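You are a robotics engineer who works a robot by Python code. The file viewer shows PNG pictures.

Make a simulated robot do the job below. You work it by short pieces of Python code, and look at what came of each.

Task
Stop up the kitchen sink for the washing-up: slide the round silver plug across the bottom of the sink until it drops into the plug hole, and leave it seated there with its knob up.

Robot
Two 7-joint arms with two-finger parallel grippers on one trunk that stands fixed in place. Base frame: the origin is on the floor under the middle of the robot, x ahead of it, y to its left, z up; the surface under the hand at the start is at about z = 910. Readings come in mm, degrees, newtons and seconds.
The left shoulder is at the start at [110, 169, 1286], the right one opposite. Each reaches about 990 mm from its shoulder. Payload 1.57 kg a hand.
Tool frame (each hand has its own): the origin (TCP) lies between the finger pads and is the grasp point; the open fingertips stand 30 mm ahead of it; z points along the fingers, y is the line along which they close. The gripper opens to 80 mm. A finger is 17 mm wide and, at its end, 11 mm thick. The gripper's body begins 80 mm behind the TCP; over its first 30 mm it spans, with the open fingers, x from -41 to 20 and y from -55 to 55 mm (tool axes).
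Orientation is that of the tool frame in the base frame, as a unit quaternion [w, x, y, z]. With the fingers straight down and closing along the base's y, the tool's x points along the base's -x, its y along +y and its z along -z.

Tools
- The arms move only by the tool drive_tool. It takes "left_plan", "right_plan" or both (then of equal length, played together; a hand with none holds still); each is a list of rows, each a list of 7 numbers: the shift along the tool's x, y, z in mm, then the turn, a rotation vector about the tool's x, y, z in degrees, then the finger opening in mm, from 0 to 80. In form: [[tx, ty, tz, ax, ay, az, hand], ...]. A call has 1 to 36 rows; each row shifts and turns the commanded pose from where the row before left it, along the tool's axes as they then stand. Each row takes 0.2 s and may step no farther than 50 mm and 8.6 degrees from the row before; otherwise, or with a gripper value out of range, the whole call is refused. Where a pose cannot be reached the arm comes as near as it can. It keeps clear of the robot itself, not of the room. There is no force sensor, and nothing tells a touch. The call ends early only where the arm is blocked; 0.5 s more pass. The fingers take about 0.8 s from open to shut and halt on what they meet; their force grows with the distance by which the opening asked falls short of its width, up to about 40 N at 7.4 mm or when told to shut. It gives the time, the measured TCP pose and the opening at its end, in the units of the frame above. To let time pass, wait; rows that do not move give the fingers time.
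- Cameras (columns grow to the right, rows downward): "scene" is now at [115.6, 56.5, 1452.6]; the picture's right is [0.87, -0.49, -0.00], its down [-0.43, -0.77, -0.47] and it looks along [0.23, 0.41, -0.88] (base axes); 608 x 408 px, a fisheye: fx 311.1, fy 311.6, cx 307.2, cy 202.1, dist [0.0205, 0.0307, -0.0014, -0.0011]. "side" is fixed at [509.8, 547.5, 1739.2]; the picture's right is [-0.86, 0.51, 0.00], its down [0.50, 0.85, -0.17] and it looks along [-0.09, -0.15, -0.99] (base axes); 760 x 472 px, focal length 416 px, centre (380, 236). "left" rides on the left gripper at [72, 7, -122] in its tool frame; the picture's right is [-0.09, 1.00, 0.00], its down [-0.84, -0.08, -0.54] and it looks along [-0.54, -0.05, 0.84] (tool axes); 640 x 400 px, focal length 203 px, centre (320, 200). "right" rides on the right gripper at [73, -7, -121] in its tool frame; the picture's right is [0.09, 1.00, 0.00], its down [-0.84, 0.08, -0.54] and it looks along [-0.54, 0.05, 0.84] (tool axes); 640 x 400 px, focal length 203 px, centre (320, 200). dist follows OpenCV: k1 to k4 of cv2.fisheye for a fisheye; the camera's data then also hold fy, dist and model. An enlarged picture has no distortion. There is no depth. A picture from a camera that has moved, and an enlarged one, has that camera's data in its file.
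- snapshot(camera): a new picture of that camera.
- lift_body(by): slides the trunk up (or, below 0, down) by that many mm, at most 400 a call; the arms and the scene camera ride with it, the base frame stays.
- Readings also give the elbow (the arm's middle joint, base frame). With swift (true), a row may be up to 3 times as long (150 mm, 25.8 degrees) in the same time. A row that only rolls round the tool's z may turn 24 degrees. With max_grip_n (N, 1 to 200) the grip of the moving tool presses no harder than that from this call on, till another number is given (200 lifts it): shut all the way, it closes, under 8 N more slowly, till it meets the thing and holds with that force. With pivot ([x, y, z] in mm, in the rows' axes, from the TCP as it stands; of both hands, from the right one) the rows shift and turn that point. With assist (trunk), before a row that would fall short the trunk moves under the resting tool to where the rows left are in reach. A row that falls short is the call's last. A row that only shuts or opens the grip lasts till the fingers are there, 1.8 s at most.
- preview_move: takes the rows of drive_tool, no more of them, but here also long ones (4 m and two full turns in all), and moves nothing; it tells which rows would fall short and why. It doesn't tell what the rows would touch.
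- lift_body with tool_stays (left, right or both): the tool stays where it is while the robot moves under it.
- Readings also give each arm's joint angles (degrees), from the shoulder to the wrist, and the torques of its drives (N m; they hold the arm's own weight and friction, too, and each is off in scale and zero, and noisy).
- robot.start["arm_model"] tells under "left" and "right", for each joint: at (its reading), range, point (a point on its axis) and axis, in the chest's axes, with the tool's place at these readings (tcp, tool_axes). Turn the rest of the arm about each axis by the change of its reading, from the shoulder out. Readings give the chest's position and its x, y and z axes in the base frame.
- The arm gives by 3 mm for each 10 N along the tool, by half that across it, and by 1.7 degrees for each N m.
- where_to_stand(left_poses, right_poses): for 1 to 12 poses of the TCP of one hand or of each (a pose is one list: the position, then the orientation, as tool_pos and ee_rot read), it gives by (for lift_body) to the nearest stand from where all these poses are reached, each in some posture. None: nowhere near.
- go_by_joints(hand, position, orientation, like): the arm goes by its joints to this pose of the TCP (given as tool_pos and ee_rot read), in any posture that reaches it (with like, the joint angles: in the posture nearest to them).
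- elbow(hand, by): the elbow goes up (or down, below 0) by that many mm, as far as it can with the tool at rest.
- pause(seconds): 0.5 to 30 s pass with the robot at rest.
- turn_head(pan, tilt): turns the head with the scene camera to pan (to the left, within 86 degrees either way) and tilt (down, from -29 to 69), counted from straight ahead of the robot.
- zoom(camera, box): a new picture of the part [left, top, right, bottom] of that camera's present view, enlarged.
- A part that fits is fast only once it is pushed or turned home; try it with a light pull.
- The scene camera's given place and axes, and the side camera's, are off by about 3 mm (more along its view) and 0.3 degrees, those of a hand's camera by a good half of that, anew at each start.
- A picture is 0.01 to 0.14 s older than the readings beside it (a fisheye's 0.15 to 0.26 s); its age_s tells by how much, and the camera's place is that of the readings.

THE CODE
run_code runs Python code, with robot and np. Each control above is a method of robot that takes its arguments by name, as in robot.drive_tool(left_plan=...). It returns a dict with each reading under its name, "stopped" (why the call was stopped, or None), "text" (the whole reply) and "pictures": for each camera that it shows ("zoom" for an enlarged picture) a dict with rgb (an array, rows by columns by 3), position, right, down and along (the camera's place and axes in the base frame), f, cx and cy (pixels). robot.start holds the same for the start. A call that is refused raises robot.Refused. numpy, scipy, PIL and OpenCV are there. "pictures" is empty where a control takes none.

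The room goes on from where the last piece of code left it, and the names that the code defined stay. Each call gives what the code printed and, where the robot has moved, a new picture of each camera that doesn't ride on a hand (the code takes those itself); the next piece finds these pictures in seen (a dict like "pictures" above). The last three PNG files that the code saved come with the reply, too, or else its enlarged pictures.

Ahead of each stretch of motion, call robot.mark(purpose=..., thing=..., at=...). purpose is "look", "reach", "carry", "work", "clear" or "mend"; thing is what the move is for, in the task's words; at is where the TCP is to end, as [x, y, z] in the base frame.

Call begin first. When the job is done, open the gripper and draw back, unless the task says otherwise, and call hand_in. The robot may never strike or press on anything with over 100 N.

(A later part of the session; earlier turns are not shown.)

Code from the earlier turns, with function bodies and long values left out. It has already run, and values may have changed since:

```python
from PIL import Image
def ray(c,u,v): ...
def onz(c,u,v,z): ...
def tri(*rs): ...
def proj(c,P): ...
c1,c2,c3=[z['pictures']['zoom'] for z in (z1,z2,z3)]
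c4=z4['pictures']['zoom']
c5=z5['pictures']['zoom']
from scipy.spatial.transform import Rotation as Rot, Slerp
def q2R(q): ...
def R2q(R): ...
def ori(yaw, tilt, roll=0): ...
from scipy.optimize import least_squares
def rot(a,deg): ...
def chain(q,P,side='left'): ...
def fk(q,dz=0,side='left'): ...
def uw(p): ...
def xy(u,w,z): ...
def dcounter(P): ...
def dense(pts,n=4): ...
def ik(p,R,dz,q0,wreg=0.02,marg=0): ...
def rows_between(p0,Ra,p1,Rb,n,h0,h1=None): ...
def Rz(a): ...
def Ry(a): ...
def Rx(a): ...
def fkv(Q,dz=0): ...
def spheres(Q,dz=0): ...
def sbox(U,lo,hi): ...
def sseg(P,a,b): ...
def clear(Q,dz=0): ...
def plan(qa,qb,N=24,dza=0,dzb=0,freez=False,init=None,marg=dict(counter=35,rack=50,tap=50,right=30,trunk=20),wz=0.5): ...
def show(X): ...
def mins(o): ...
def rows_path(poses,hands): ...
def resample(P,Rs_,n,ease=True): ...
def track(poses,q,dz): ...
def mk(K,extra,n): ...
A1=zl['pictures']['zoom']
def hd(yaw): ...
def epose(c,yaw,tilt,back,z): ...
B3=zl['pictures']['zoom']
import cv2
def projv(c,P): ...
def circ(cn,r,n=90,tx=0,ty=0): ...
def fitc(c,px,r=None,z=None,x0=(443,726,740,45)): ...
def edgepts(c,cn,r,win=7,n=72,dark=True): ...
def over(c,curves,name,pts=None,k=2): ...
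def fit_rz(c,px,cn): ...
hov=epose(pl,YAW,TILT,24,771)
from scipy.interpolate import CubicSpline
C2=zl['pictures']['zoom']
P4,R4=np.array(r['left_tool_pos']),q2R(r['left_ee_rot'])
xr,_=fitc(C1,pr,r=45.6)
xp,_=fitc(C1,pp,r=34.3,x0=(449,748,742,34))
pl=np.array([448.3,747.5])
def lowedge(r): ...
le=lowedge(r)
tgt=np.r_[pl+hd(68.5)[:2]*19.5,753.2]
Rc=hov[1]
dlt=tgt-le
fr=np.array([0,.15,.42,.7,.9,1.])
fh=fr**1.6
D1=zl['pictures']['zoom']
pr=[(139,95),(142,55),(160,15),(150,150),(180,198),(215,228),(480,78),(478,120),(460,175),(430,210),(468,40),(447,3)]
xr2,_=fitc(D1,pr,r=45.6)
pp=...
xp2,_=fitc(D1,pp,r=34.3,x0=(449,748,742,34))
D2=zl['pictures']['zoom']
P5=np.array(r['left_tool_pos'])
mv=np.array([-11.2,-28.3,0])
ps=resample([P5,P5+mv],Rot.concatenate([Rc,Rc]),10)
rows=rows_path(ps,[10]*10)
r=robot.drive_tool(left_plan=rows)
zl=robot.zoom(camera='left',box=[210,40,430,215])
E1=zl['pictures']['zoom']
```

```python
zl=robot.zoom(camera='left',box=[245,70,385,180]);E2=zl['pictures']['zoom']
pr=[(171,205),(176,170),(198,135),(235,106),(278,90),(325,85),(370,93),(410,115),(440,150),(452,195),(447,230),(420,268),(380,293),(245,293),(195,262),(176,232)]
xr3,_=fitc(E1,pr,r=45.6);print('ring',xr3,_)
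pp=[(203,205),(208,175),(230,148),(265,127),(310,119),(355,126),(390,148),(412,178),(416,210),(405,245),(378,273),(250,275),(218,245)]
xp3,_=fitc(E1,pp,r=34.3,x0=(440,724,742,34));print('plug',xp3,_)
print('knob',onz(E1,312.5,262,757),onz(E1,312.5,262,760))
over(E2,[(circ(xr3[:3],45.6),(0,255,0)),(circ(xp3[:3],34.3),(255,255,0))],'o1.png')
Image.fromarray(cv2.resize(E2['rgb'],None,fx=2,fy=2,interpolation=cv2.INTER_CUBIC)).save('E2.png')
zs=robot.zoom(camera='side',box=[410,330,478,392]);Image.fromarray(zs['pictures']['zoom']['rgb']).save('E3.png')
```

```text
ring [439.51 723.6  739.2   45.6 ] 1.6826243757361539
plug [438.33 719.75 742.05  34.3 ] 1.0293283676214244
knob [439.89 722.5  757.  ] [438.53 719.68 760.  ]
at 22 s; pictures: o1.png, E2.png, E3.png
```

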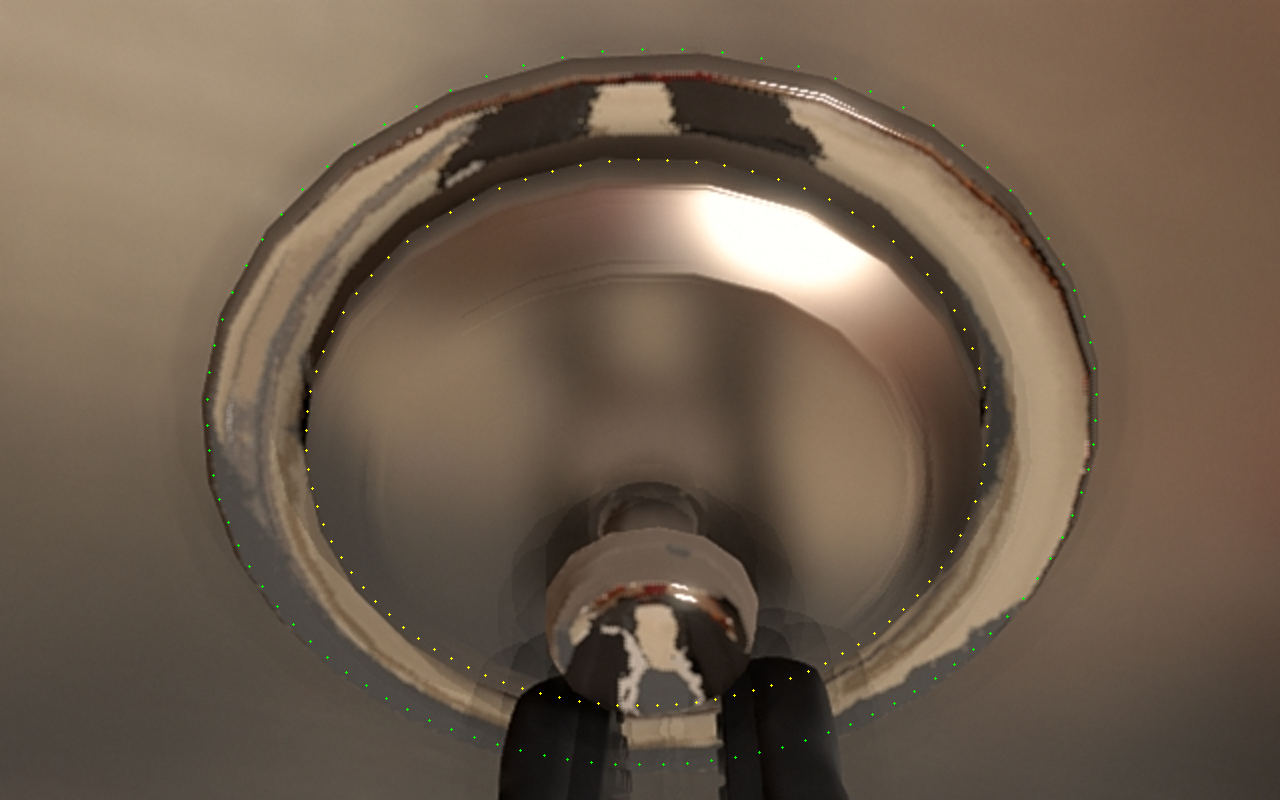

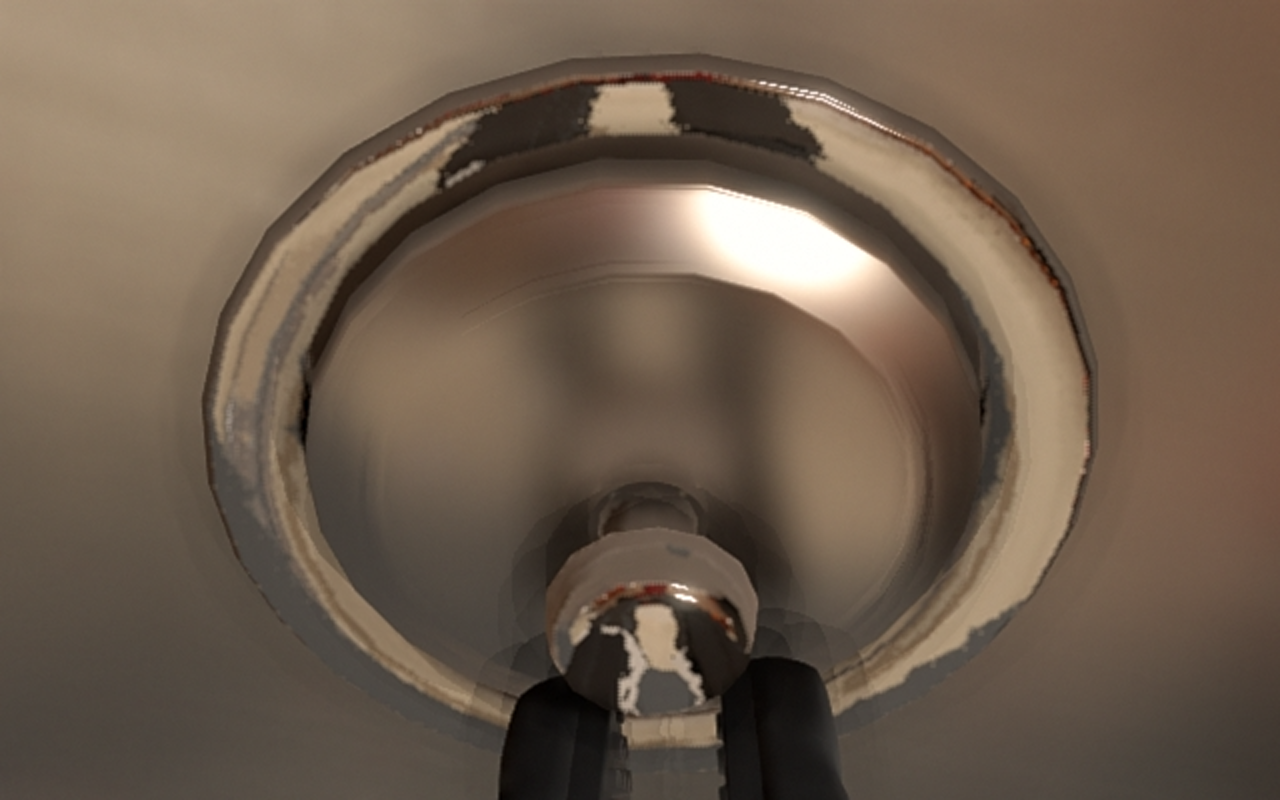

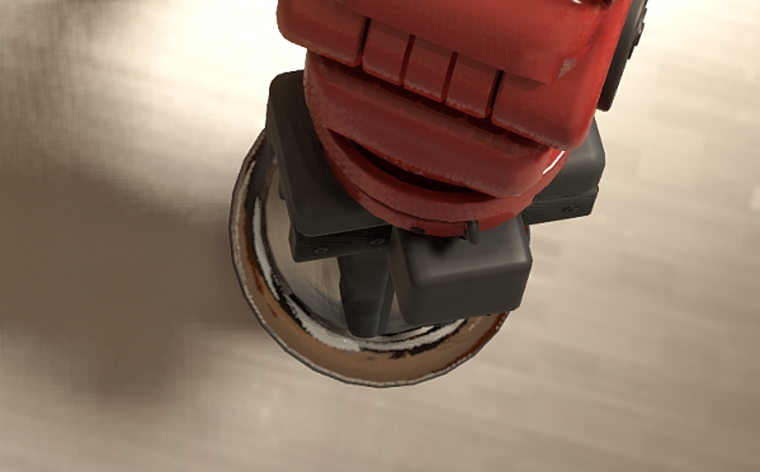

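```python
def cdist(c,px,cn,r,tx=0,ty=0):
    n=Rot.from_rotvec([tx,ty,0]).apply([0,0,1]);out=[]
    for u,v in px:
        p,d=ray(c,u,v);P=p+d*((cn-p)@n)/(d@n);out.append(np.linalg.norm(P-cn)-r)
    return np.array(out)
h2=lambda L:[(u/2,v/2) for u,v in L]
ring_near=h2([(205,385),(220,312),(267,228),(345,152),(450,93),(570,60),(700,55),(825,78),(935,128),(1015,195),(1070,275),(1096,365)])
ring_far=h2([(210,478),(250,578),(325,658),(420,718),(880,700),(1000,630),(1065,545),(1094,455)])
wall_bot=h2([(408,237),(497,185),(600,160),(710,162),(810,195),(890,250)])
wall_top=h2([(500,203),(600,185),(710,185),(810,213),(890,263),(950,335),(983,410),(975,490),(940,580),(880,640),(830,668),(520,690),(440,655),(370,600),(320,520),(305,440)])
top_in=h2([(548,288),(620,275),(700,277),(775,297),(840,332),(885,382)])
print('ring near',fitc(E2,ring_near,r=45.7));print('ring far',fitc(E2,ring_far,r=45.7))
print('wall top',fitc(E2,wall_top,r=33.8))
def f(x): return cdist(E2,wall_top,x[:3],33.8,x[3],x[4])
s=least_squares(f,[439,722,742,0,0]);print(s.x[:3],np.degrees(s.x[3:]),np.abs(s.fun).max())
cn=fitc(E2,wall_top,r=33.8)[0]
print('wall bottom',[least_squares(lambda z:cdist(E2,wall_bot,np.r_[cn[:2],z],33.8),[740]).x])
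print('top in',[least_squares(lambda z:cdist(E2,top_in,np.r_[cn[:2],z],27.2),[740]).x])
print('top radius from side',np.linalg.norm(onz(c5,254,255,745)-onz(c5,478,255,745))/2)
big=lambda c,k=2:cv2.resize(c['rgb'],None,fx=k,fy=k,interpolation=cv2.INTER_CUBIC)
Image.fromarray(big(C2)).save('C2b.png');Image.fromarray(big(D1)).save('D1b.png')
zs=robot.zoom(camera='side',box=[420,348,468,385]);Image.fromarray(zs['pictures']['zoom']['rgb']).save('E3.png')
```

```text
ring near (array([439.44, 723.17, 740.59,  45.7 ]), np.float64(0.14525959927255627))
ring far (array([438.56, 721.17, 740.67,  45.7 ]), np.float64(1.2978470318947473))
wall top (array([438.57, 720.21, 743.11,  33.8 ]), np.float64(0.7435892193132503))
[438.5  719.17 744.14] [-0.15  1.97] 0.4717458569236328
wall bottom [array([740.08])]
top in [array([746.05])]
top radius from side 27.060991847887916
at 22 s; pictures: C2b.png, D1b.png, E3.png
```

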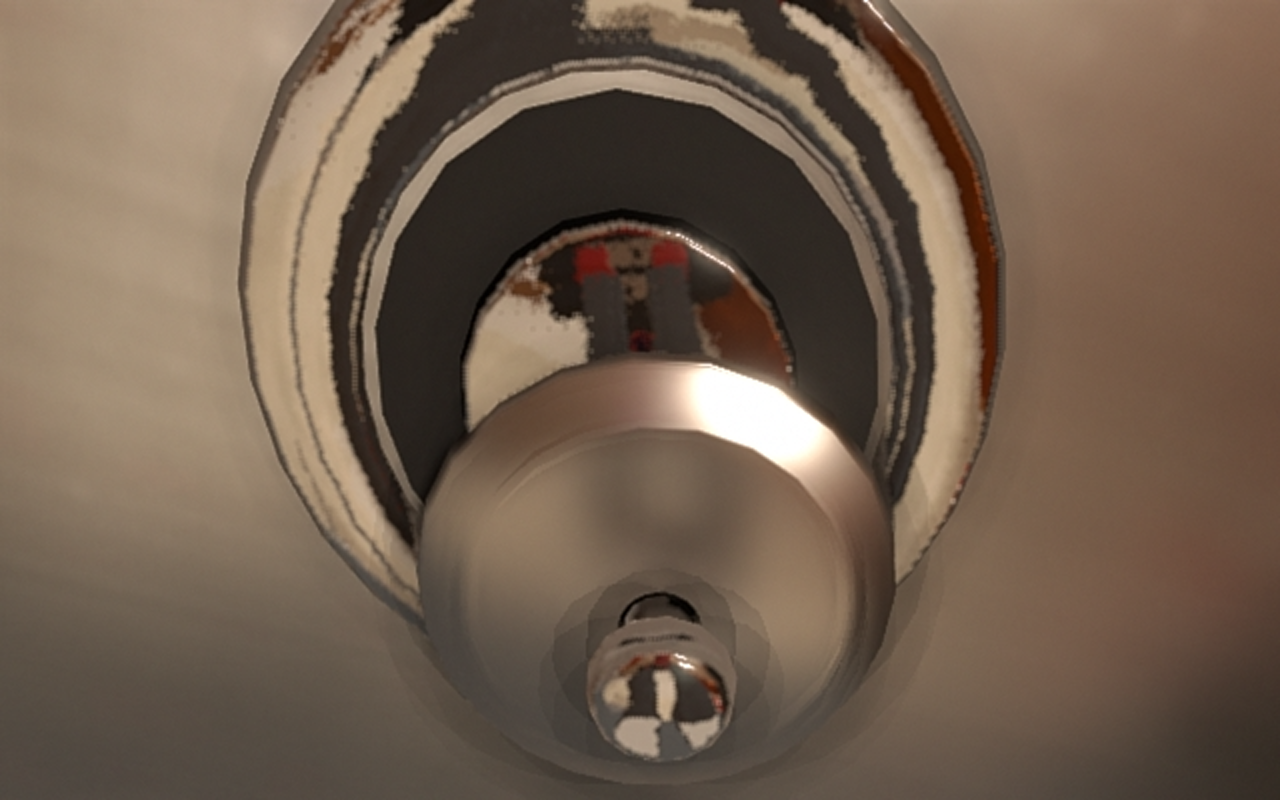

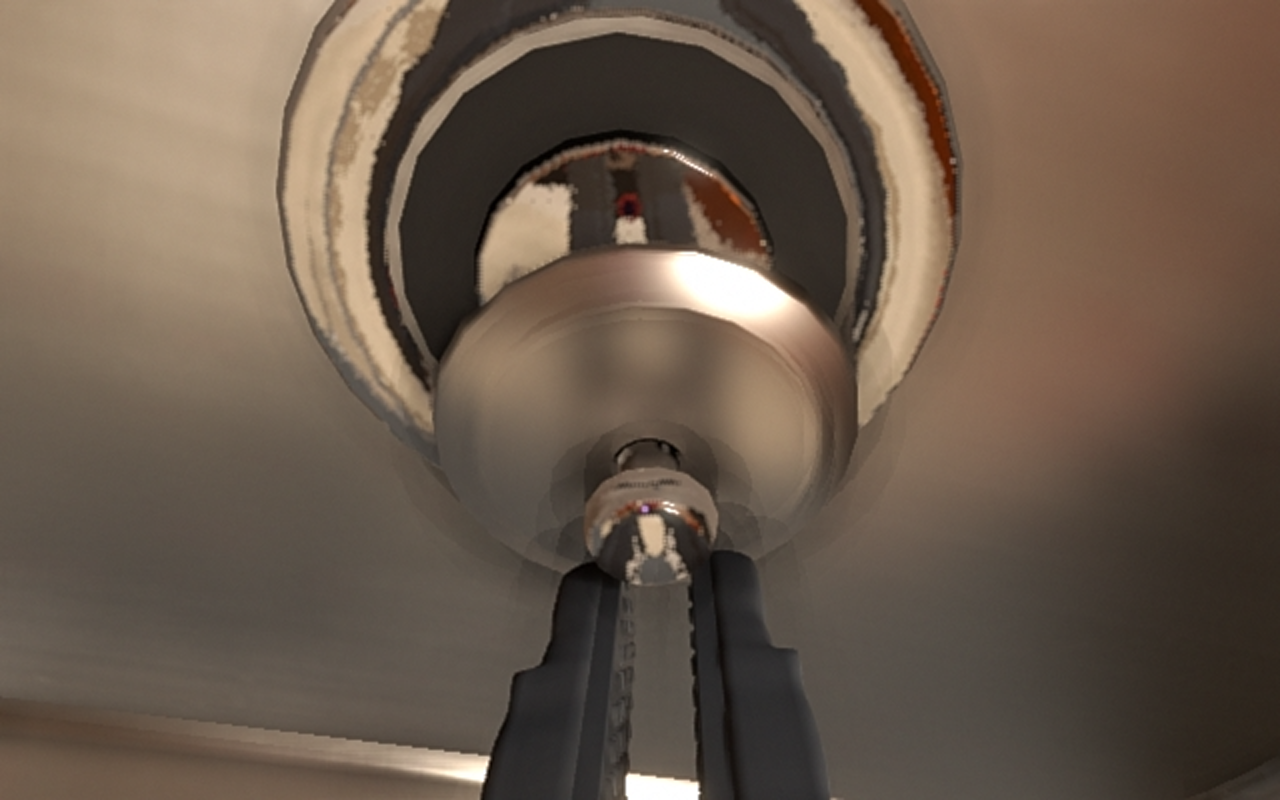

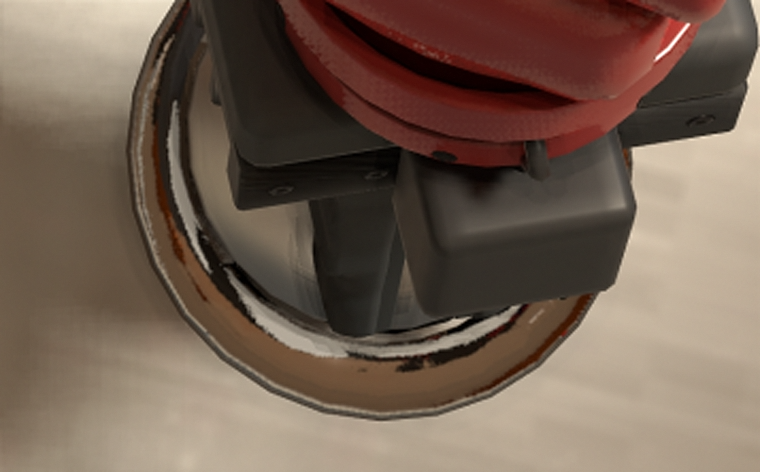

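```python
P6=np.array(r['left_tool_pos']);mv=np.array([1.0,3.0,0])
ps=resample([P6,P6+mv],Rot.concatenate([Rc,Rc]),3)
rows=rows_path(ps,[10]*3)
robot.mark(purpose='work',thing='plug',at=[float(x) for x in ps[-1][0]])
r=robot.drive_tool(left_plan=rows);print(r['text']);print(lowedge(r))
zl=robot.zoom(camera='left',box=[245,70,385,180]);F2=zl['pictures']['zoom']
Image.fromarray(big(F2)).save('F2.png')
zs=robot.zoom(camera='side',box=[420,348,468,385]);Image.fromarray(zs['pictures']['zoom']['rgb']).save('F3.png')
```

```text
time_s: 22.7
left_tool_pos: [442.8, 734.5, 782.0]
left_ee_rot: [0.188, -0.546, 0.807, 0.124]
left_opening: 9.8
left_joint angles: [105.9, 32.9, -33.4, -4.0, -5.6, -18.3, 32.6]
left_joint torques: [-0.08, 9.61, 1.38, 2.93, -0.28, 0.25, -0.05]
left_elbow: [263.2, 506.8, 1071.7]
right_tool_pos: [603.2, 120.6, 988.8]
right_ee_rot: [-0.001, 0.0, 1.0, -0.001]
right_opening: 80.1
right_joint angles: [3.2, 37.5, -20.8, 3.3, 17.0, -39.8, 44.6]
right_joint torques: [0.49, 13.82, 3.49, 4.04, -0.09, -0.04, 0.02]
right_elbow: [461.9, -15.6, 1202.1]
left joints allow a turn about the tool's z of: [200.0, -160.0]
trunk travel left (down, up): [-544.0, 346.0]
chest position: [1.8, 1.9, 1138.4]
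chest axes: [[1.0, 0.0, -0.0026], [0.0, 1.0, -0.0019], [0.0026, 0.0019, 1.0]]
head pan, tilt: [60.8, 61.9]
[445.01 739.57 751.31]
at 23 s; pictures: scene, side, F2.png, F3.png
```

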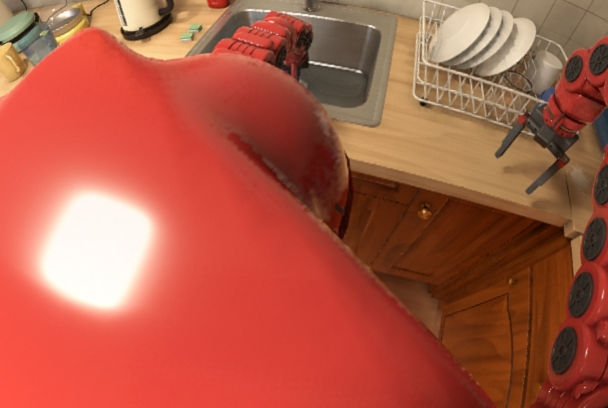

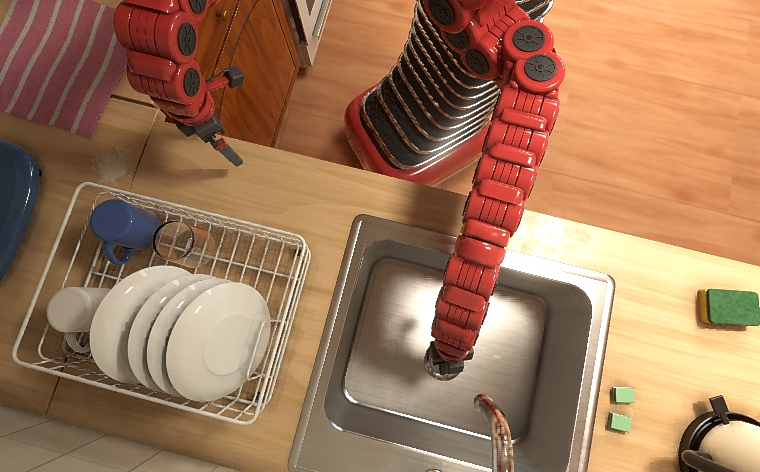

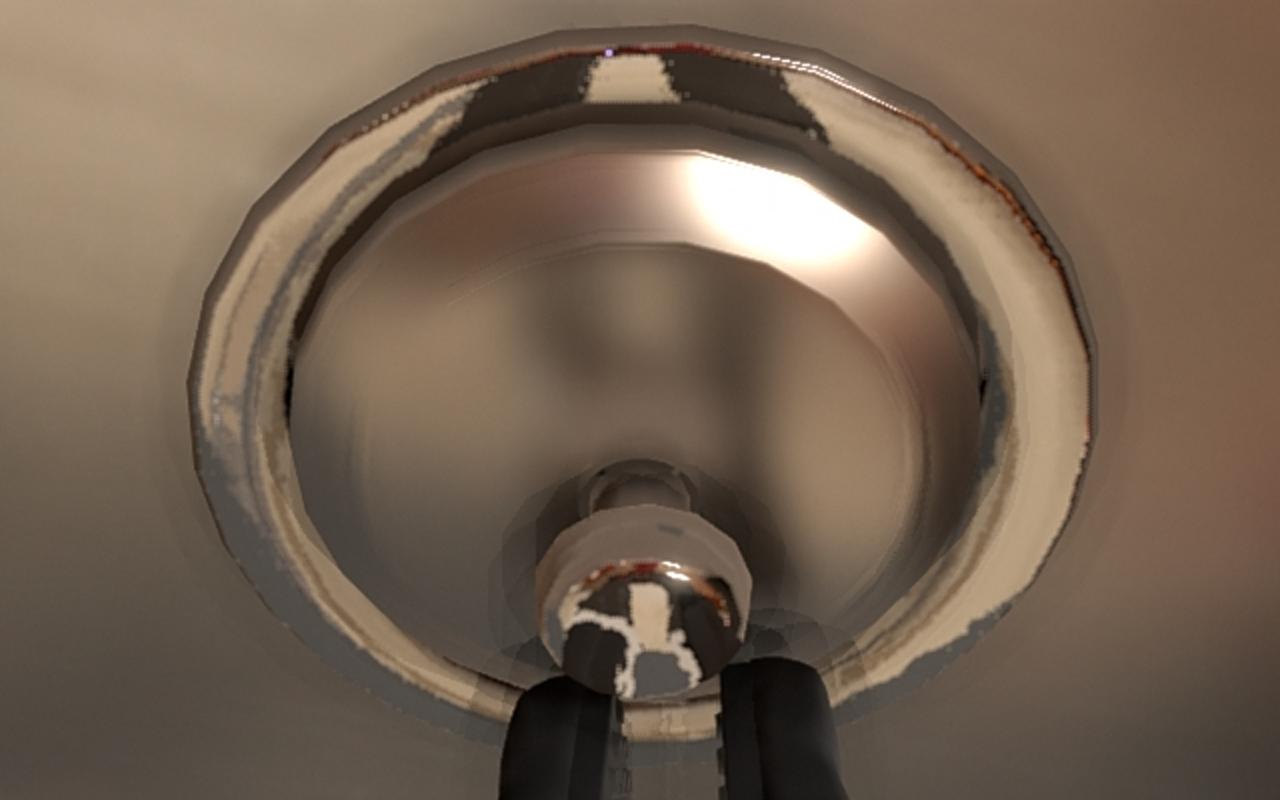

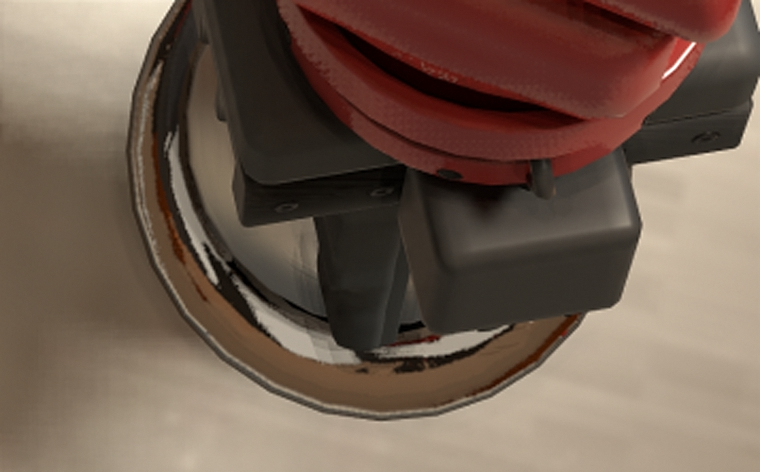

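```python
ring_near=h2([(188,385),(204,295),(250,207),(330,128),(437,66),(560,31),(695,25),(820,49),(930,101),(1015,170),(1070,252),(1097,345)])
wall_top=h2([(490,170),(590,151),(700,151),(800,179),(885,232),(945,303),(980,385),(975,465),(940,555),(880,620),(830,650),(520,686),(445,655),(360,585),(305,500),(289,415)])
wall_bot=h2([(392,205),(485,150),(590,125),(705,127),(805,160),(890,218)])
top_in=h2([(530,258),(610,243),(690,244),(770,264),(835,300),(880,350)])
print('ring near',fitc(F2,ring_near,r=45.7));print('wall top',fitc(F2,wall_top,r=33.8))
s=least_squares(lambda x:cdist(F2,wall_top,x[:3],33.8,x[3],x[4]),[439,722,742,0,0]);print(s.x[:3],np.degrees(s.x[3:]),np.abs(s.fun).max())
cn=fitc(F2,wall_top,r=33.8)[0]
print('wall bottom',least_squares(lambda z:cdist(F2,wall_bot,np.r_[cn[:2],z],33.8),[740]).x)
print('top in',least_squares(lambda z:cdist(F2,top_in,np.r_[cn[:2],z],27.2),[740]).x)
for z in (756,758,760,762): print(z,onz(F2,643.5/2,601/2,z))
# drain features in the earlier view C2
rn=h2([(239,285),(247,185),(280,80),(335,0),(888,0),(950,72),(987,160),(1004,260)])
rs=h2([(252,385),(285,475),(340,555),(410,615),(998,360),(975,460),(935,540)])
cr=fitc(C2,rn+rs,r=45.7)[0];print('C2 ring',cr)
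print('dark',fit_rz(C2,h2([(377,328),(396,238),(447,160),(527,108),(618,89),(712,107),(792,158),(850,232),(877,320),(875,410),(388,420),(420,490)]),cr))
print('bright outer',fit_rz(C2,h2([(364,345),(378,245),(410,180),(490,103),(560,76),(640,69),(720,85),(800,140),(862,222),(888,320),(886,420)]),cr))
print('cap base',fit_rz(C2,h2([(462,365),(476,305),(512,255),(565,220),(625,209),(685,220),(738,253),(775,300),(795,355)]),cr))
wt=h2([(419,570),(425,515),(455,450),(510,395),(580,365),(660,358),(740,372),(810,410),(865,470),(893,550),(890,630),(855,700),(790,755),(660,782),(520,745),(450,675)])
s=least_squares(lambda x:cdist(C2,wt,x[:3],33.8,x[3],x[4]),[449,748,742,0,0]);print('C2 plug',s.x[:3],np.degrees(s.x[3:]),np.abs(s.fun).max())
```

```text
ring near (array([439.38, 722.29, 740.39,  45.7 ]), np.float64(0.12944134187214473))
wall top (array([438.49, 718.43, 743.15,  33.8 ]), np.float64(0.47124154959620057))
[438.53 718.27 743.26] [0.19 0.51] 0.4047910654382392
wall bottom [739.69]
top in [745.47]
756 [440.31 722.06 756.  ]
758 [439.41 720.22 758.  ]
760 [438.5  718.39 760.  ]
762 [437.59 716.56 762.  ]
C2 ring [438.39 721.94 739.3   45.7 ]
dark (array([ 30.58, 739.56]), np.float64(0.35585448231555006))
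bright outer (array([ 32.19, 739.97]), np.float64(0.2420290040877049))
cap base (array([ 20.73, 740.65]), np.float64(0.11869800327515989))
C2 plug [447.85 746.53 743.98] [0.76 2.47] 0.6907056346669407
at 23 s; pictures: none, as the robot has not moved
```

```python
def Jtip(q):
    q=np.array(q,float);J=np.zeros((3,7))
    f=lambda q:(lambda pr:pr[0][0,-1]+pr[1][0]@[8.5,0,22])(fkv(q,-55))
    for j in range(7):
        d=np.zeros(7);d[j]=.01;J[:,j]=(f(q+d)-f(q-d))/np.radians(.02)/1000
    return J
sig=np.array([.3,.7,.5,.6,.1,.1,.1])
for nm,q,t,t0 in [('before push',[92.1,32.8,-24,-5.5,-5.6,-16.5,27.8],[-0.22,9.57,0.7,0.52,-0.11,-1.18,0.01],[-0.54,13.0,1.09,3.13,-0.37,0.24,-0.06]),('end of push',[105,34,-33.4,-5.4,-2.7,-16.8,33.1],[0.17,6.54,0.91,-0.26,0.01,-1.25,-0.07],[-0.08,9.61,1.38,2.93,-0.28,0.25,-0.05])]:
    J=Jtip(q);A=-J.T/sig[:,None];F=np.linalg.lstsq(A,(np.array(t)-t0)/sig,rcond=None)[0];print(nm,F,'along',F@hd(68.5),'sd',np.sqrt(np.diag(np.linalg.inv(A.T@A))))
up=lambda c,box,k:cv2.resize(c['rgb'][box[1]:box[3],box[0]:box[2]],None,fx=k,fy=k,interpolation=cv2.INTER_CUBIC)
Image.fromarray(up(A1,(220,10,420,390),4)).save('A1b.png')
Image.fromarray(up(c4,(190,230,400,400),5)).save('c4b.png')
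```

```text
before push [0.68 1.36 0.93] along 1.5087230156858646 sd [0.21 0.39 0.51]
end of push [0.75 1.35 1.21] along 1.5338260661097858 sd [0.21 0.42 0.58]
at 23 s; pictures: A1b.png, c4b.png
```

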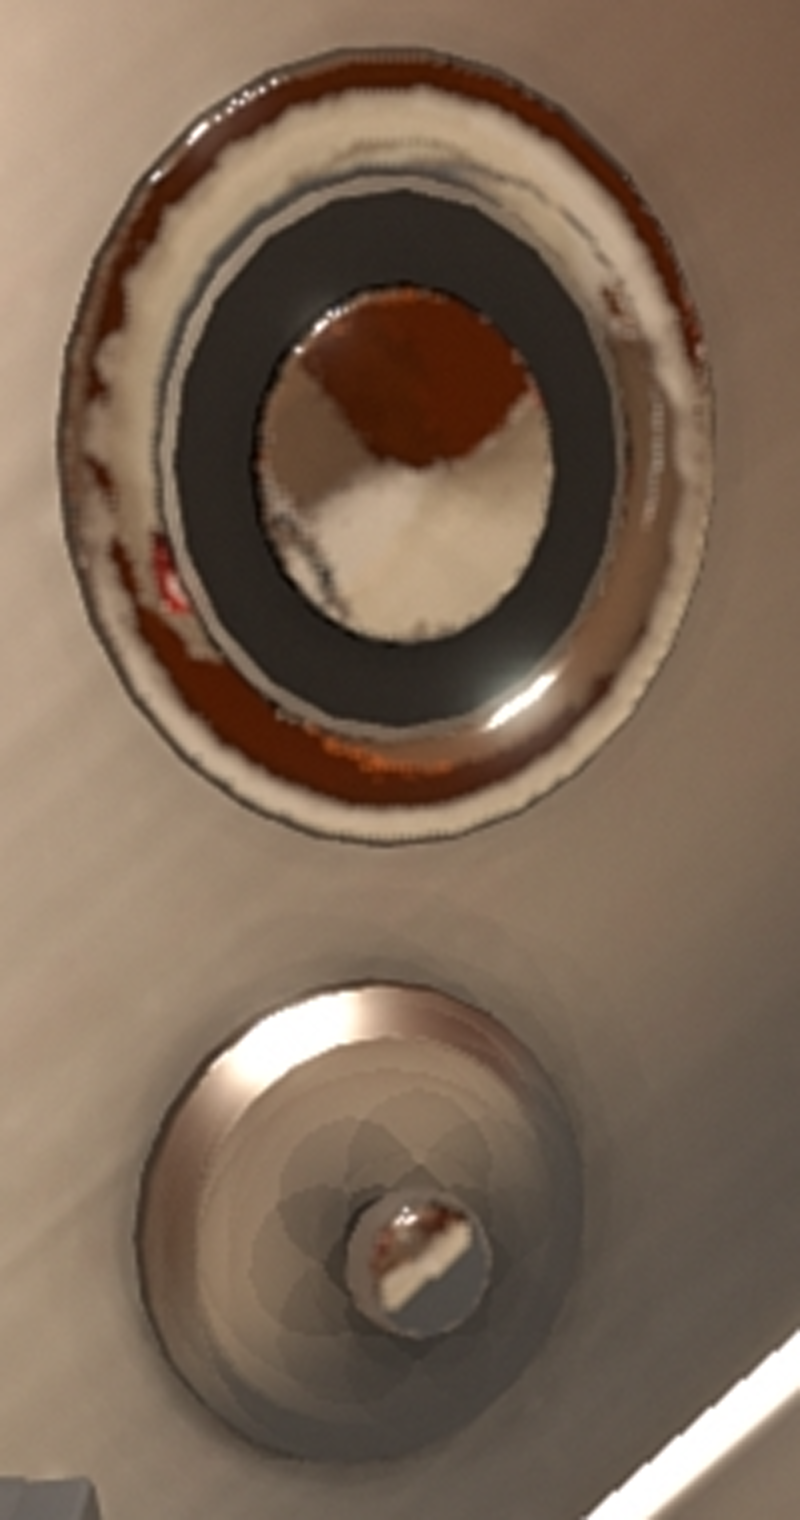

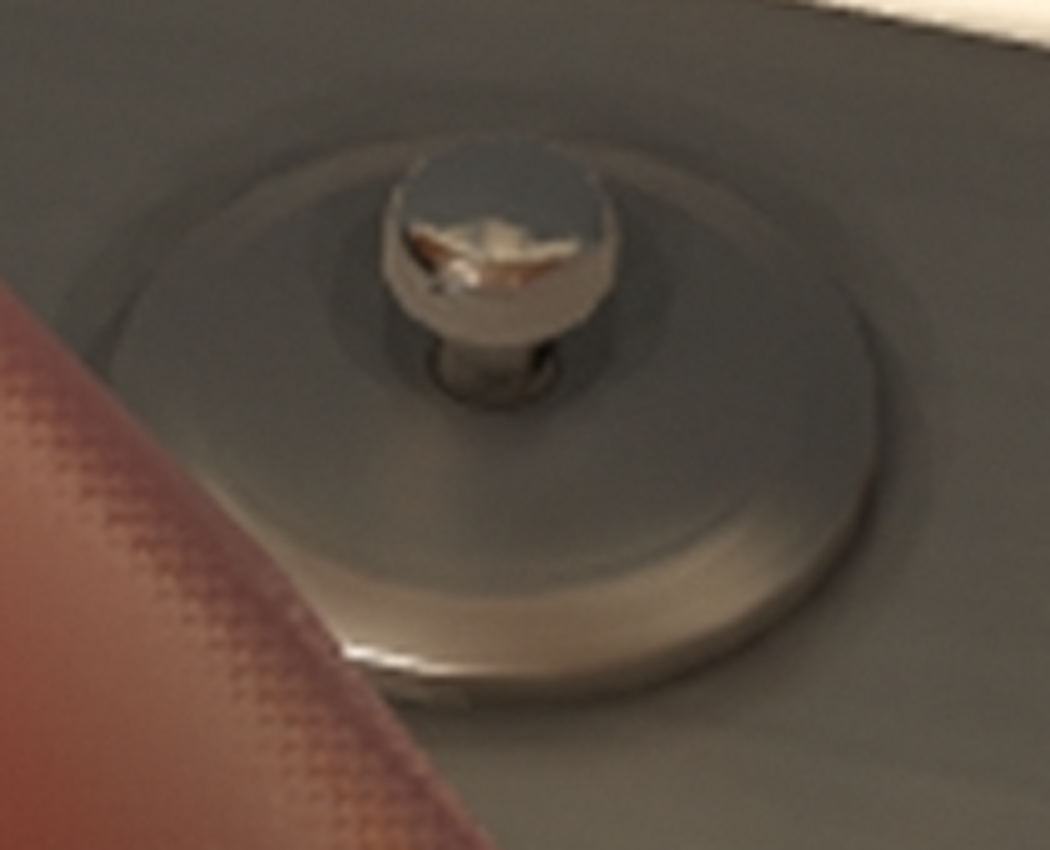

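```python
t_free=np.array(r['left_joint torques'])
def force(r):
    J=Jtip(r['left_joint angles']);A=-J.T/sig[:,None];return np.linalg.lstsq(A,(np.array(r['left_joint torques'])-t_free)/sig,rcond=None)[0]
P7=np.array(r['left_tool_pos']);mv=np.array([0,0,-4.2])
ps=resample([P7,P7+mv],Rot.concatenate([Rc,Rc]),3)
rows=rows_path(ps,[10]*3)
robot.mark(purpose='work',thing='plug',at=[float(x) for x in ps[-1][0]])
r=robot.drive_tool(left_plan=rows);print(r['text']);print(lowedge(r),force(r))
zl=robot.zoom(camera='left',box=[245,70,385,180]);G2=zl['pictures']['zoom']
Image.fromarray(big(G2)).save('G2.png')
```

```text
time_s: 23.9
left_tool_pos: [442.9, 733.7, 778.9]
left_ee_rot: [0.188, -0.546, 0.807, 0.124]
left_opening: 9.8
left_joint angles: [105.6, 32.9, -33.2, -4.2, -5.8, -18.0, 32.7]
left_joint torques: [-0.37, 9.67, 1.44, 2.88, -0.39, 0.35, -0.05]
left_elbow: [266.7, 505.4, 1067.1]
right_tool_pos: [603.3, 120.7, 988.8]
right_ee_rot: [-0.001, 0.0, 1.0, -0.001]
right_opening: 80.1
right_joint angles: [3.3, 37.5, -20.8, 3.3, 17.0, -39.8, 44.6]
right_joint torques: [0.68, 13.96, 3.22, 3.26, -0.03, -0.01, -0.03]
right_elbow: [461.9, -15.6, 1202.1]
left joints allow a turn about the tool's z of: [200.0, -160.0]
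trunk travel left (down, up): [-544.0, 346.0]
chest position: [1.9, 2.0, 1138.4]
chest axes: [[1.0, 0.0, -0.0026], [0.0, 1.0, -0.0019], [0.0026, 0.0019, 1.0]]
head pan, tilt: [60.8, 61.9]
[445.11 738.77 748.21] [-0.1  -0.26  0.18]
at 24 s; pictures: scene, side, G2.png
```

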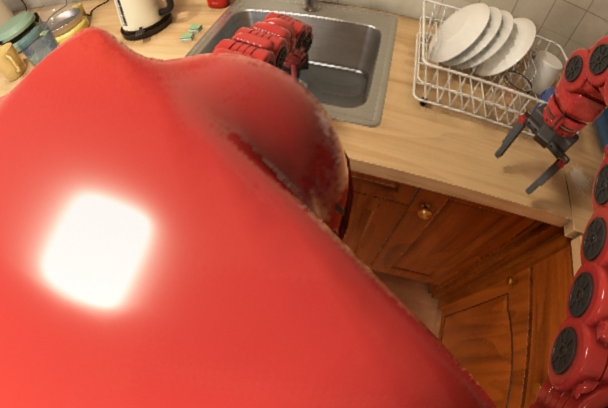

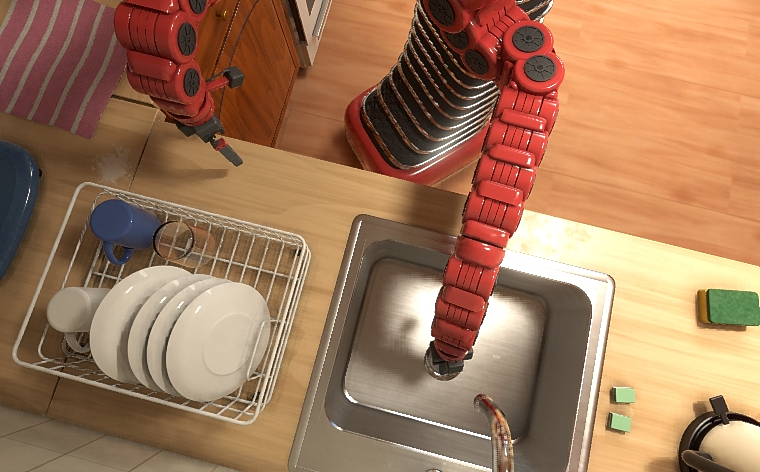

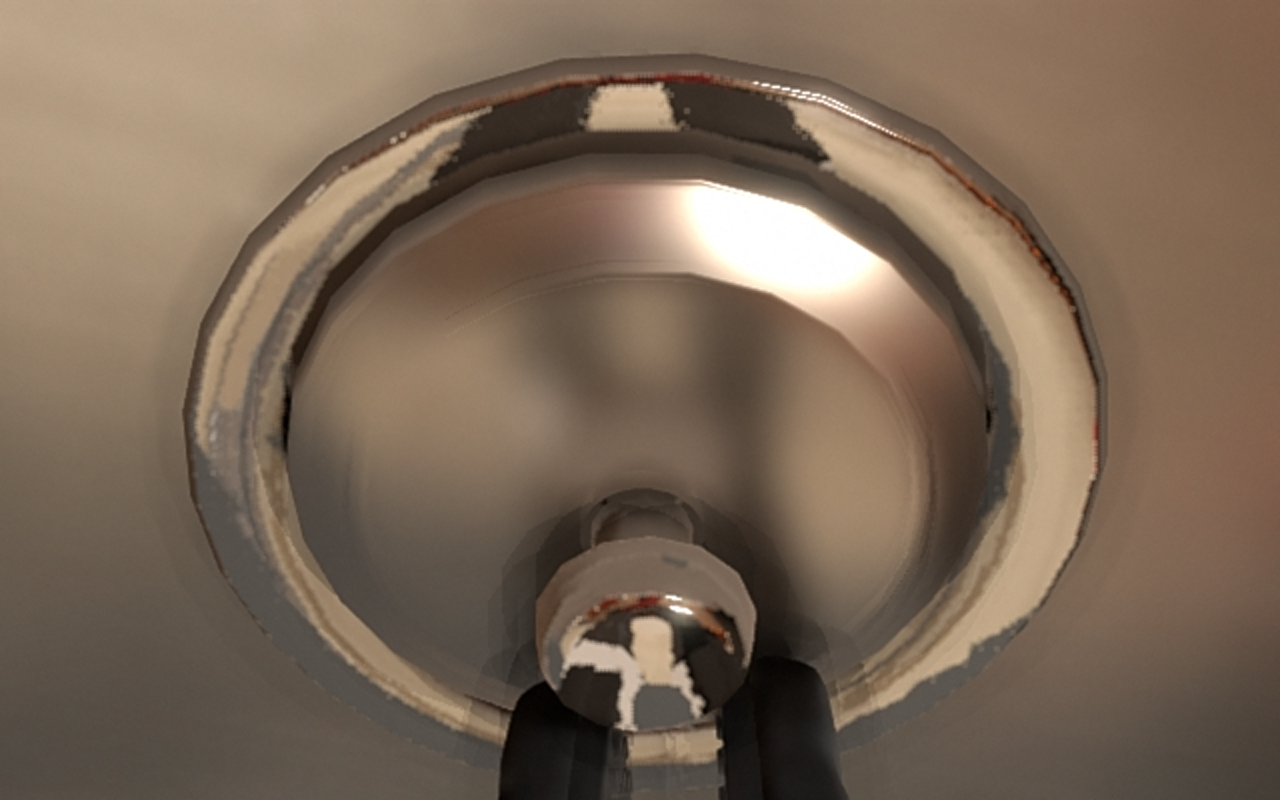

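```python
P7=np.array(r['left_tool_pos']);mv=np.array([0,0,-3.0])+hd(68.5)*1.6
ps=resample([P7,P7+mv],Rot.concatenate([Rc,Rc]),3)
rows=rows_path(ps,[10]*3)
robot.mark(purpose='work',thing='plug',at=[float(x) for x in ps[-1][0]])
r=robot.drive_tool(left_plan=rows);print(r['left_tool_pos'],r['left_joint torques'],r['stopped']);print(lowedge(r),force(r))
zl=robot.zoom(camera='left',box=[245,70,385,180]);G2=zl['pictures']['zoom']
Image.fromarray(big(G2)).save('G2.png')
```

```text
[442.9, 734.8, 778.3] [0.04, 6.71, 0.86, -0.21, -0.3, -0.22, -0.04] None
[445.02 739.89 747.61] [-0.33 -0.78  2.78]
at 25 s; pictures: scene, side, G2.png
```

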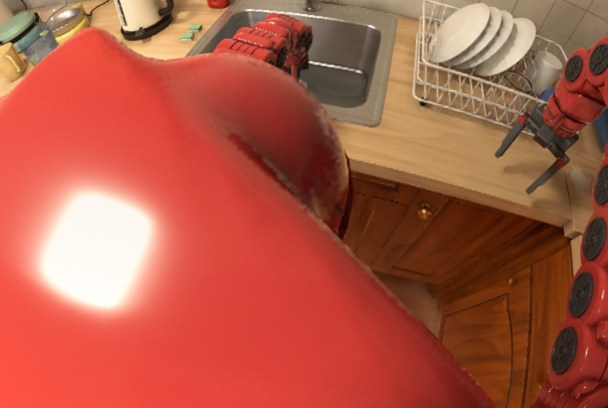

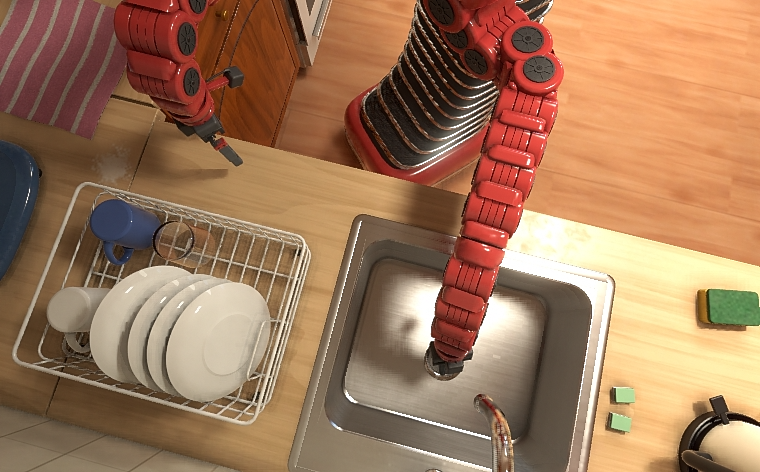

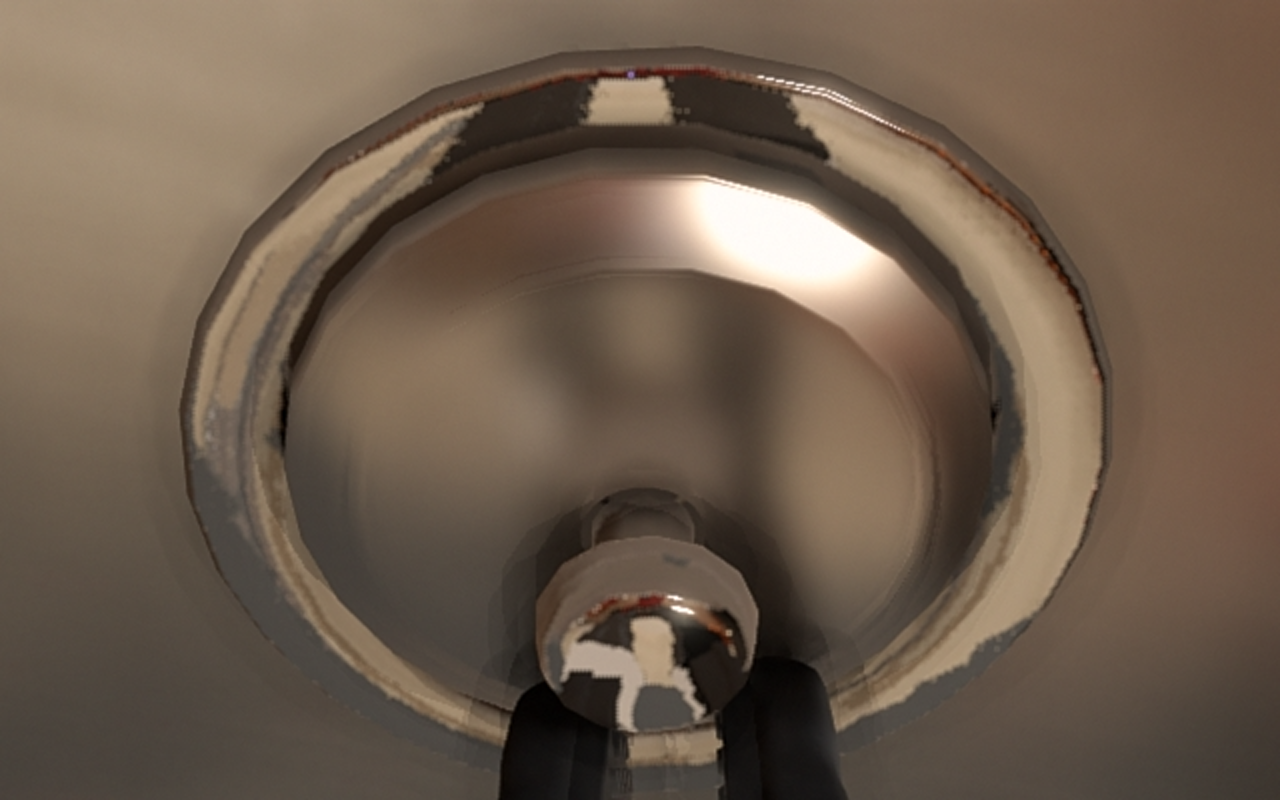

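```python
P8=np.array(r['left_tool_pos']);h=hd(72)
ps=[(P8+h*a+[0,0,b],Rc) for a,b in [(0,0),(0.5,-2.2),(1.9,-2.8),(3.4,-2.8),(4.6,-2.8)]]
rows=rows_path(ps,[10]*4)
robot.mark(purpose='work',thing='plug',at=[float(x) for x in P8+h*4])
r=robot.drive_tool(left_plan=rows);print(r['left_tool_pos'],r['left_joint torques'],r['stopped']);print(lowedge(r),force(r))
zl=robot.zoom(camera='left',box=[245,60,385,170]);G3=zl['pictures']['zoom']
Image.fromarray(big(G3)).save('G3.png')
zs=robot.zoom(camera='side',box=[420,348,468,385]);Image.fromarray(zs['pictures']['zoom']['rgb']).save('G4.png')
```

```text
[444.7, 737.6, 777.2] [0.82, 1.08, 2.88, -8.11, -0.6, -1.16, -0.11] None
[446.85 742.64 746.5 ] [-0.58 -4.5   9.97]
at 26 s; pictures: scene, side, G3.png, G4.png
```

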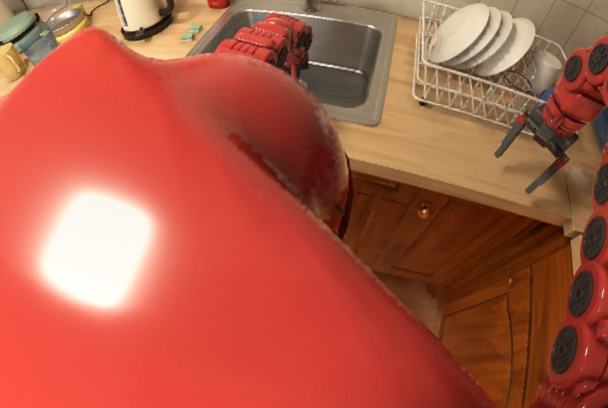

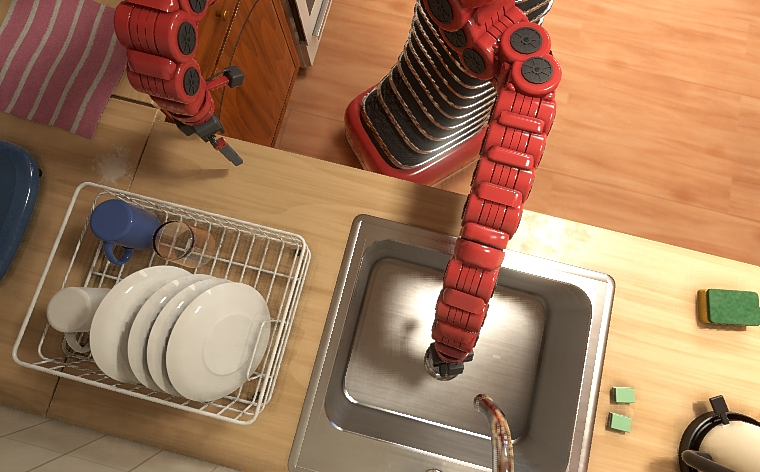

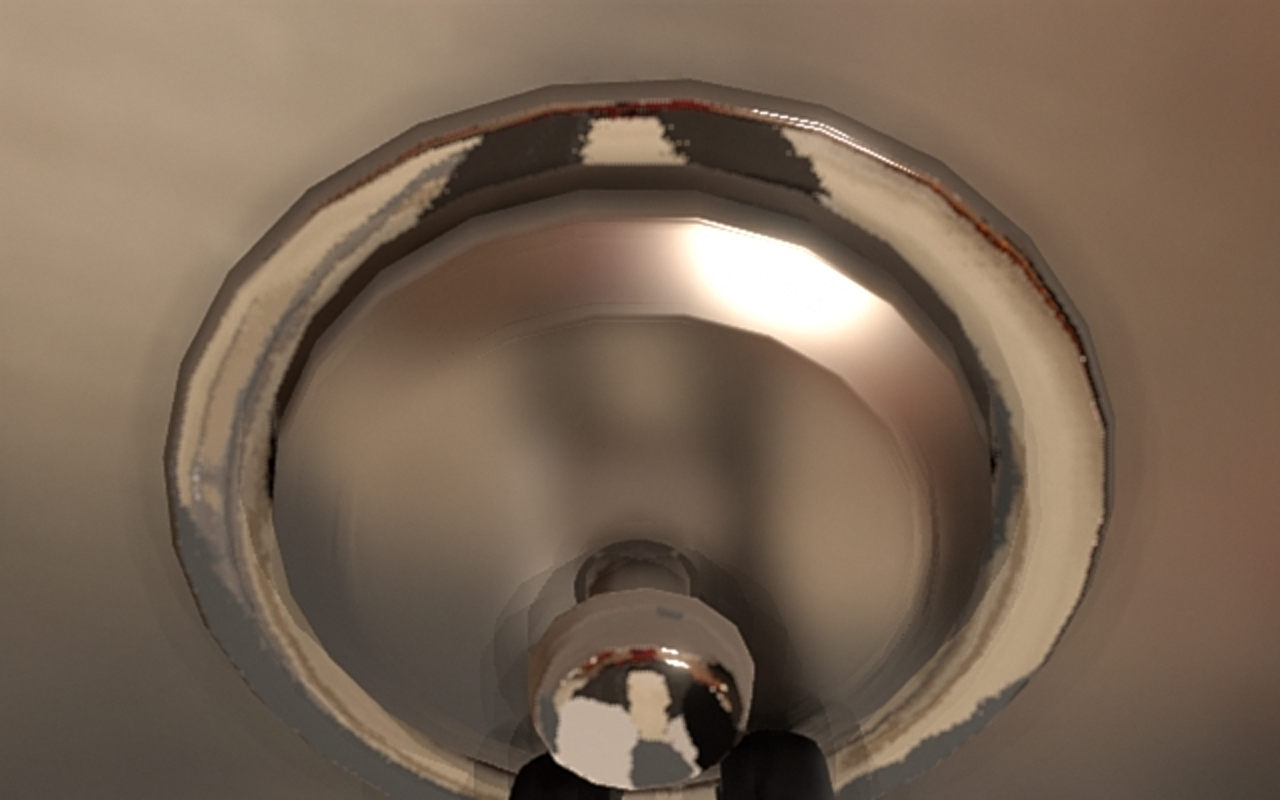

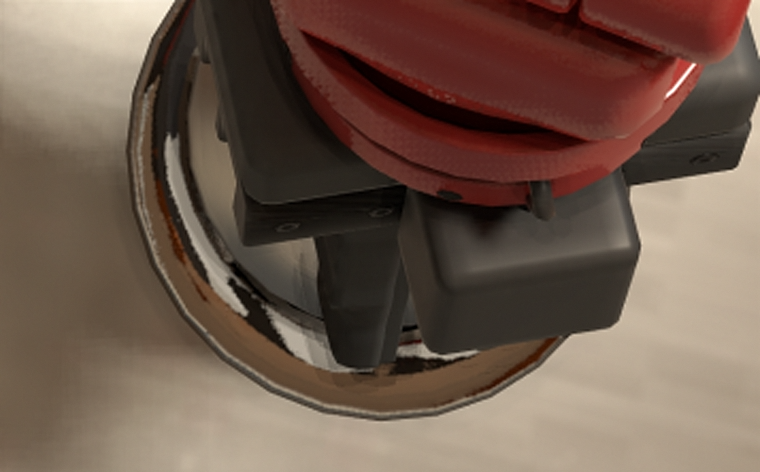

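```python
ring_near=h2([(163,455),(181,368),(227,273),(307,189),(419,123),(549,85),(690,78),(822,104),(938,160),(1028,233),(1086,320),(1114,418)])
wall_top=h2([(478,240),(582,220),(697,219),(803,246),(892,302),(958,378),(990,460),(986,545),(948,640),(885,700),(832,735),(510,768),(435,735),(345,660),(290,572),(273,490)])
wall_bot=h2([(378,272),(470,217),(580,191),(700,192),(805,226),(895,285)])
cr=fitc(G3,ring_near,r=45.7);cp=fitc(G3,wall_top,r=33.8);print(cr,cp,cp[0]-cr[0])
s=least_squares(lambda x:cdist(G3,wall_top,x[:3],33.8,x[3],x[4]),[439,722,742,0,0]);print(s.x[:3],np.degrees(s.x[3:]),np.abs(s.fun).max())
# radii from the side view at the start, by edge fits
for nm,c,cn,rr in [('ring c1',c1,[443.6,725.7,740],45.7),('plug c1',c1,[539.7,735.7,743],33.8)]:
    e=edgepts(c,np.array(cn,float),rr,4,120);x,_=fitc(c,e,z=cn[2],x0=(*cn,rr));print(nm,x,_)
print('plug c5',fitc(c5,[(226,252),(504,250),(365,104),(365,399),(270,146),(462,144),(268,356),(463,356)],z=743,x0=(539,735,743,34)))
x,_=fitc(A1,[(220+u/4,10+v/4) for u,v in [(57,445),(716,450),(385,47),(390,847),(150,175),(625,183),(140,700),(635,720)]],r=45.7);print('A1 ring',x,_)
x,_=fitc(A1,[(220+u/4,10+v/4) for u,v in [(136,1240),(587,1205),(368,980),(355,1465),(200,1065),(520,1045),(195,1395),(515,1400)]],r=34.0,x0=(538,736,743,34));print('A1 plug',x,_)
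```

```text
(array([440.02, 723.67, 740.04,  45.7 ]), np.float64(0.11757066561818874)) (array([439.26, 720.65, 742.15,  33.8 ]), np.float64(0.5700826674813726)) [ -0.76  -3.02   2.12 -11.9 ]
[439.23 720.31 742.52] [-0.09  0.7 ] 0.47482113030882545
ring c1 [443.62 725.69 740.    45.73] 0.2801700355097765
plug c1 [540.04 735.56 743.    34.19] 1.1849655090313505
plug c5 (array([539.42, 735.52, 743.  ,  33.86]), np.float64(0.46042698386644787))
A1 ring [439.4  725.8  740.35  45.7 ] 0.6923733063819384
A1 plug [534.4  732.71 750.46  34.  ] 1.23833525462112
at 26 s; pictures: none, as the robot has not moved
```

```python
P9=np.array(r['left_tool_pos'])+[0,1,-3];q9=np.array(r['left_joint angles']);dz9=r['chest position'][2]-1200
Rend=ori(46,24);pend=xy(862,85,822)
K_=[P9,P9+[1,3,14],P9+[12,2,32],P9+[55,-22,45],pend]
dd=np.r_[0,np.cumsum(np.linalg.norm(np.diff(K_,axis=0),axis=1))];dd/=dd[-1]
cs=CubicSpline(dd,K_);tt=np.linspace(0,1,41)
ps=resample(cs(tt),Slerp([0,1],Rot.concatenate([Rc,Rend]))(np.clip((tt-.15)/.85,0,1)),10)
hands=[10,10,10,20,32,44,56,68,80,80]
rowsR=rows_path(ps,hands);print(np.array(rowsR));print(np.array([p+R.apply([8.5,0,30]) for p,R in ps]))
Q,E=track(ps,q9,dz9);print(E.max(),Q[-1],mins(clear(Q,dz9)))
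print('lift',mins(clear(np.tile(Q[-1],(20,1)),np.linspace(dz9,dz9+180,20))))
print(robot.preview_move(left_plan=rowsR)['text'])
```

```text
[[ -6.63   0.81  -8.23   0.     0.     0.    10.  ]
 [ -8.08  -4.41 -10.5    0.08   0.02   0.18  10.  ]
 [ -6.8  -11.   -10.21   1.18   0.25   2.53  10.  ]
 [ -3.07 -16.68  -6.6    1.32   0.28   2.84  20.  ]
 [  0.14 -18.96  -2.62   1.28   0.27   2.74  32.  ]
 [  1.67 -19.1   -0.4    1.2    0.25   2.57  44.  ]
 [  2.06 -18.21   0.23   1.15   0.24   2.46  56.  ]
 [  1.8  -16.52  -0.37   1.11   0.24   2.37  68.  ]
 [  1.12 -13.86  -2.     1.06   0.22   2.27  80.  ]
 [  0.27  -9.89  -3.87   0.92   0.2    1.98  80.  ]]
[[446.76 743.71 743.51]
 [446.9  746.19 753.81]
 [452.   746.99 766.79]
 [462.97 744.13 778.93]
 [478.23 736.74 786.17]
 [494.52 726.44 788.42]
 [510.13 714.87 788.02]
 [524.36 702.98 786.88]
 [536.64 691.43 786.42]
 [546.28 680.99 787.74]
 [552.5  672.82 791.14]]
0.00868571793854936 [ 92.8   33.45 -29.94  -2.52   3.59 -20.55  13.51] {'counter': 52, 'rack': 142, 'tap': 78, 'right': 194, 'trunk': 179}
lift {'counter': 52, 'rack': 142, 'tap': 43, 'right': 194, 'trunk': 190}
every row is in reach
at 26 s; pictures: scene, side
```

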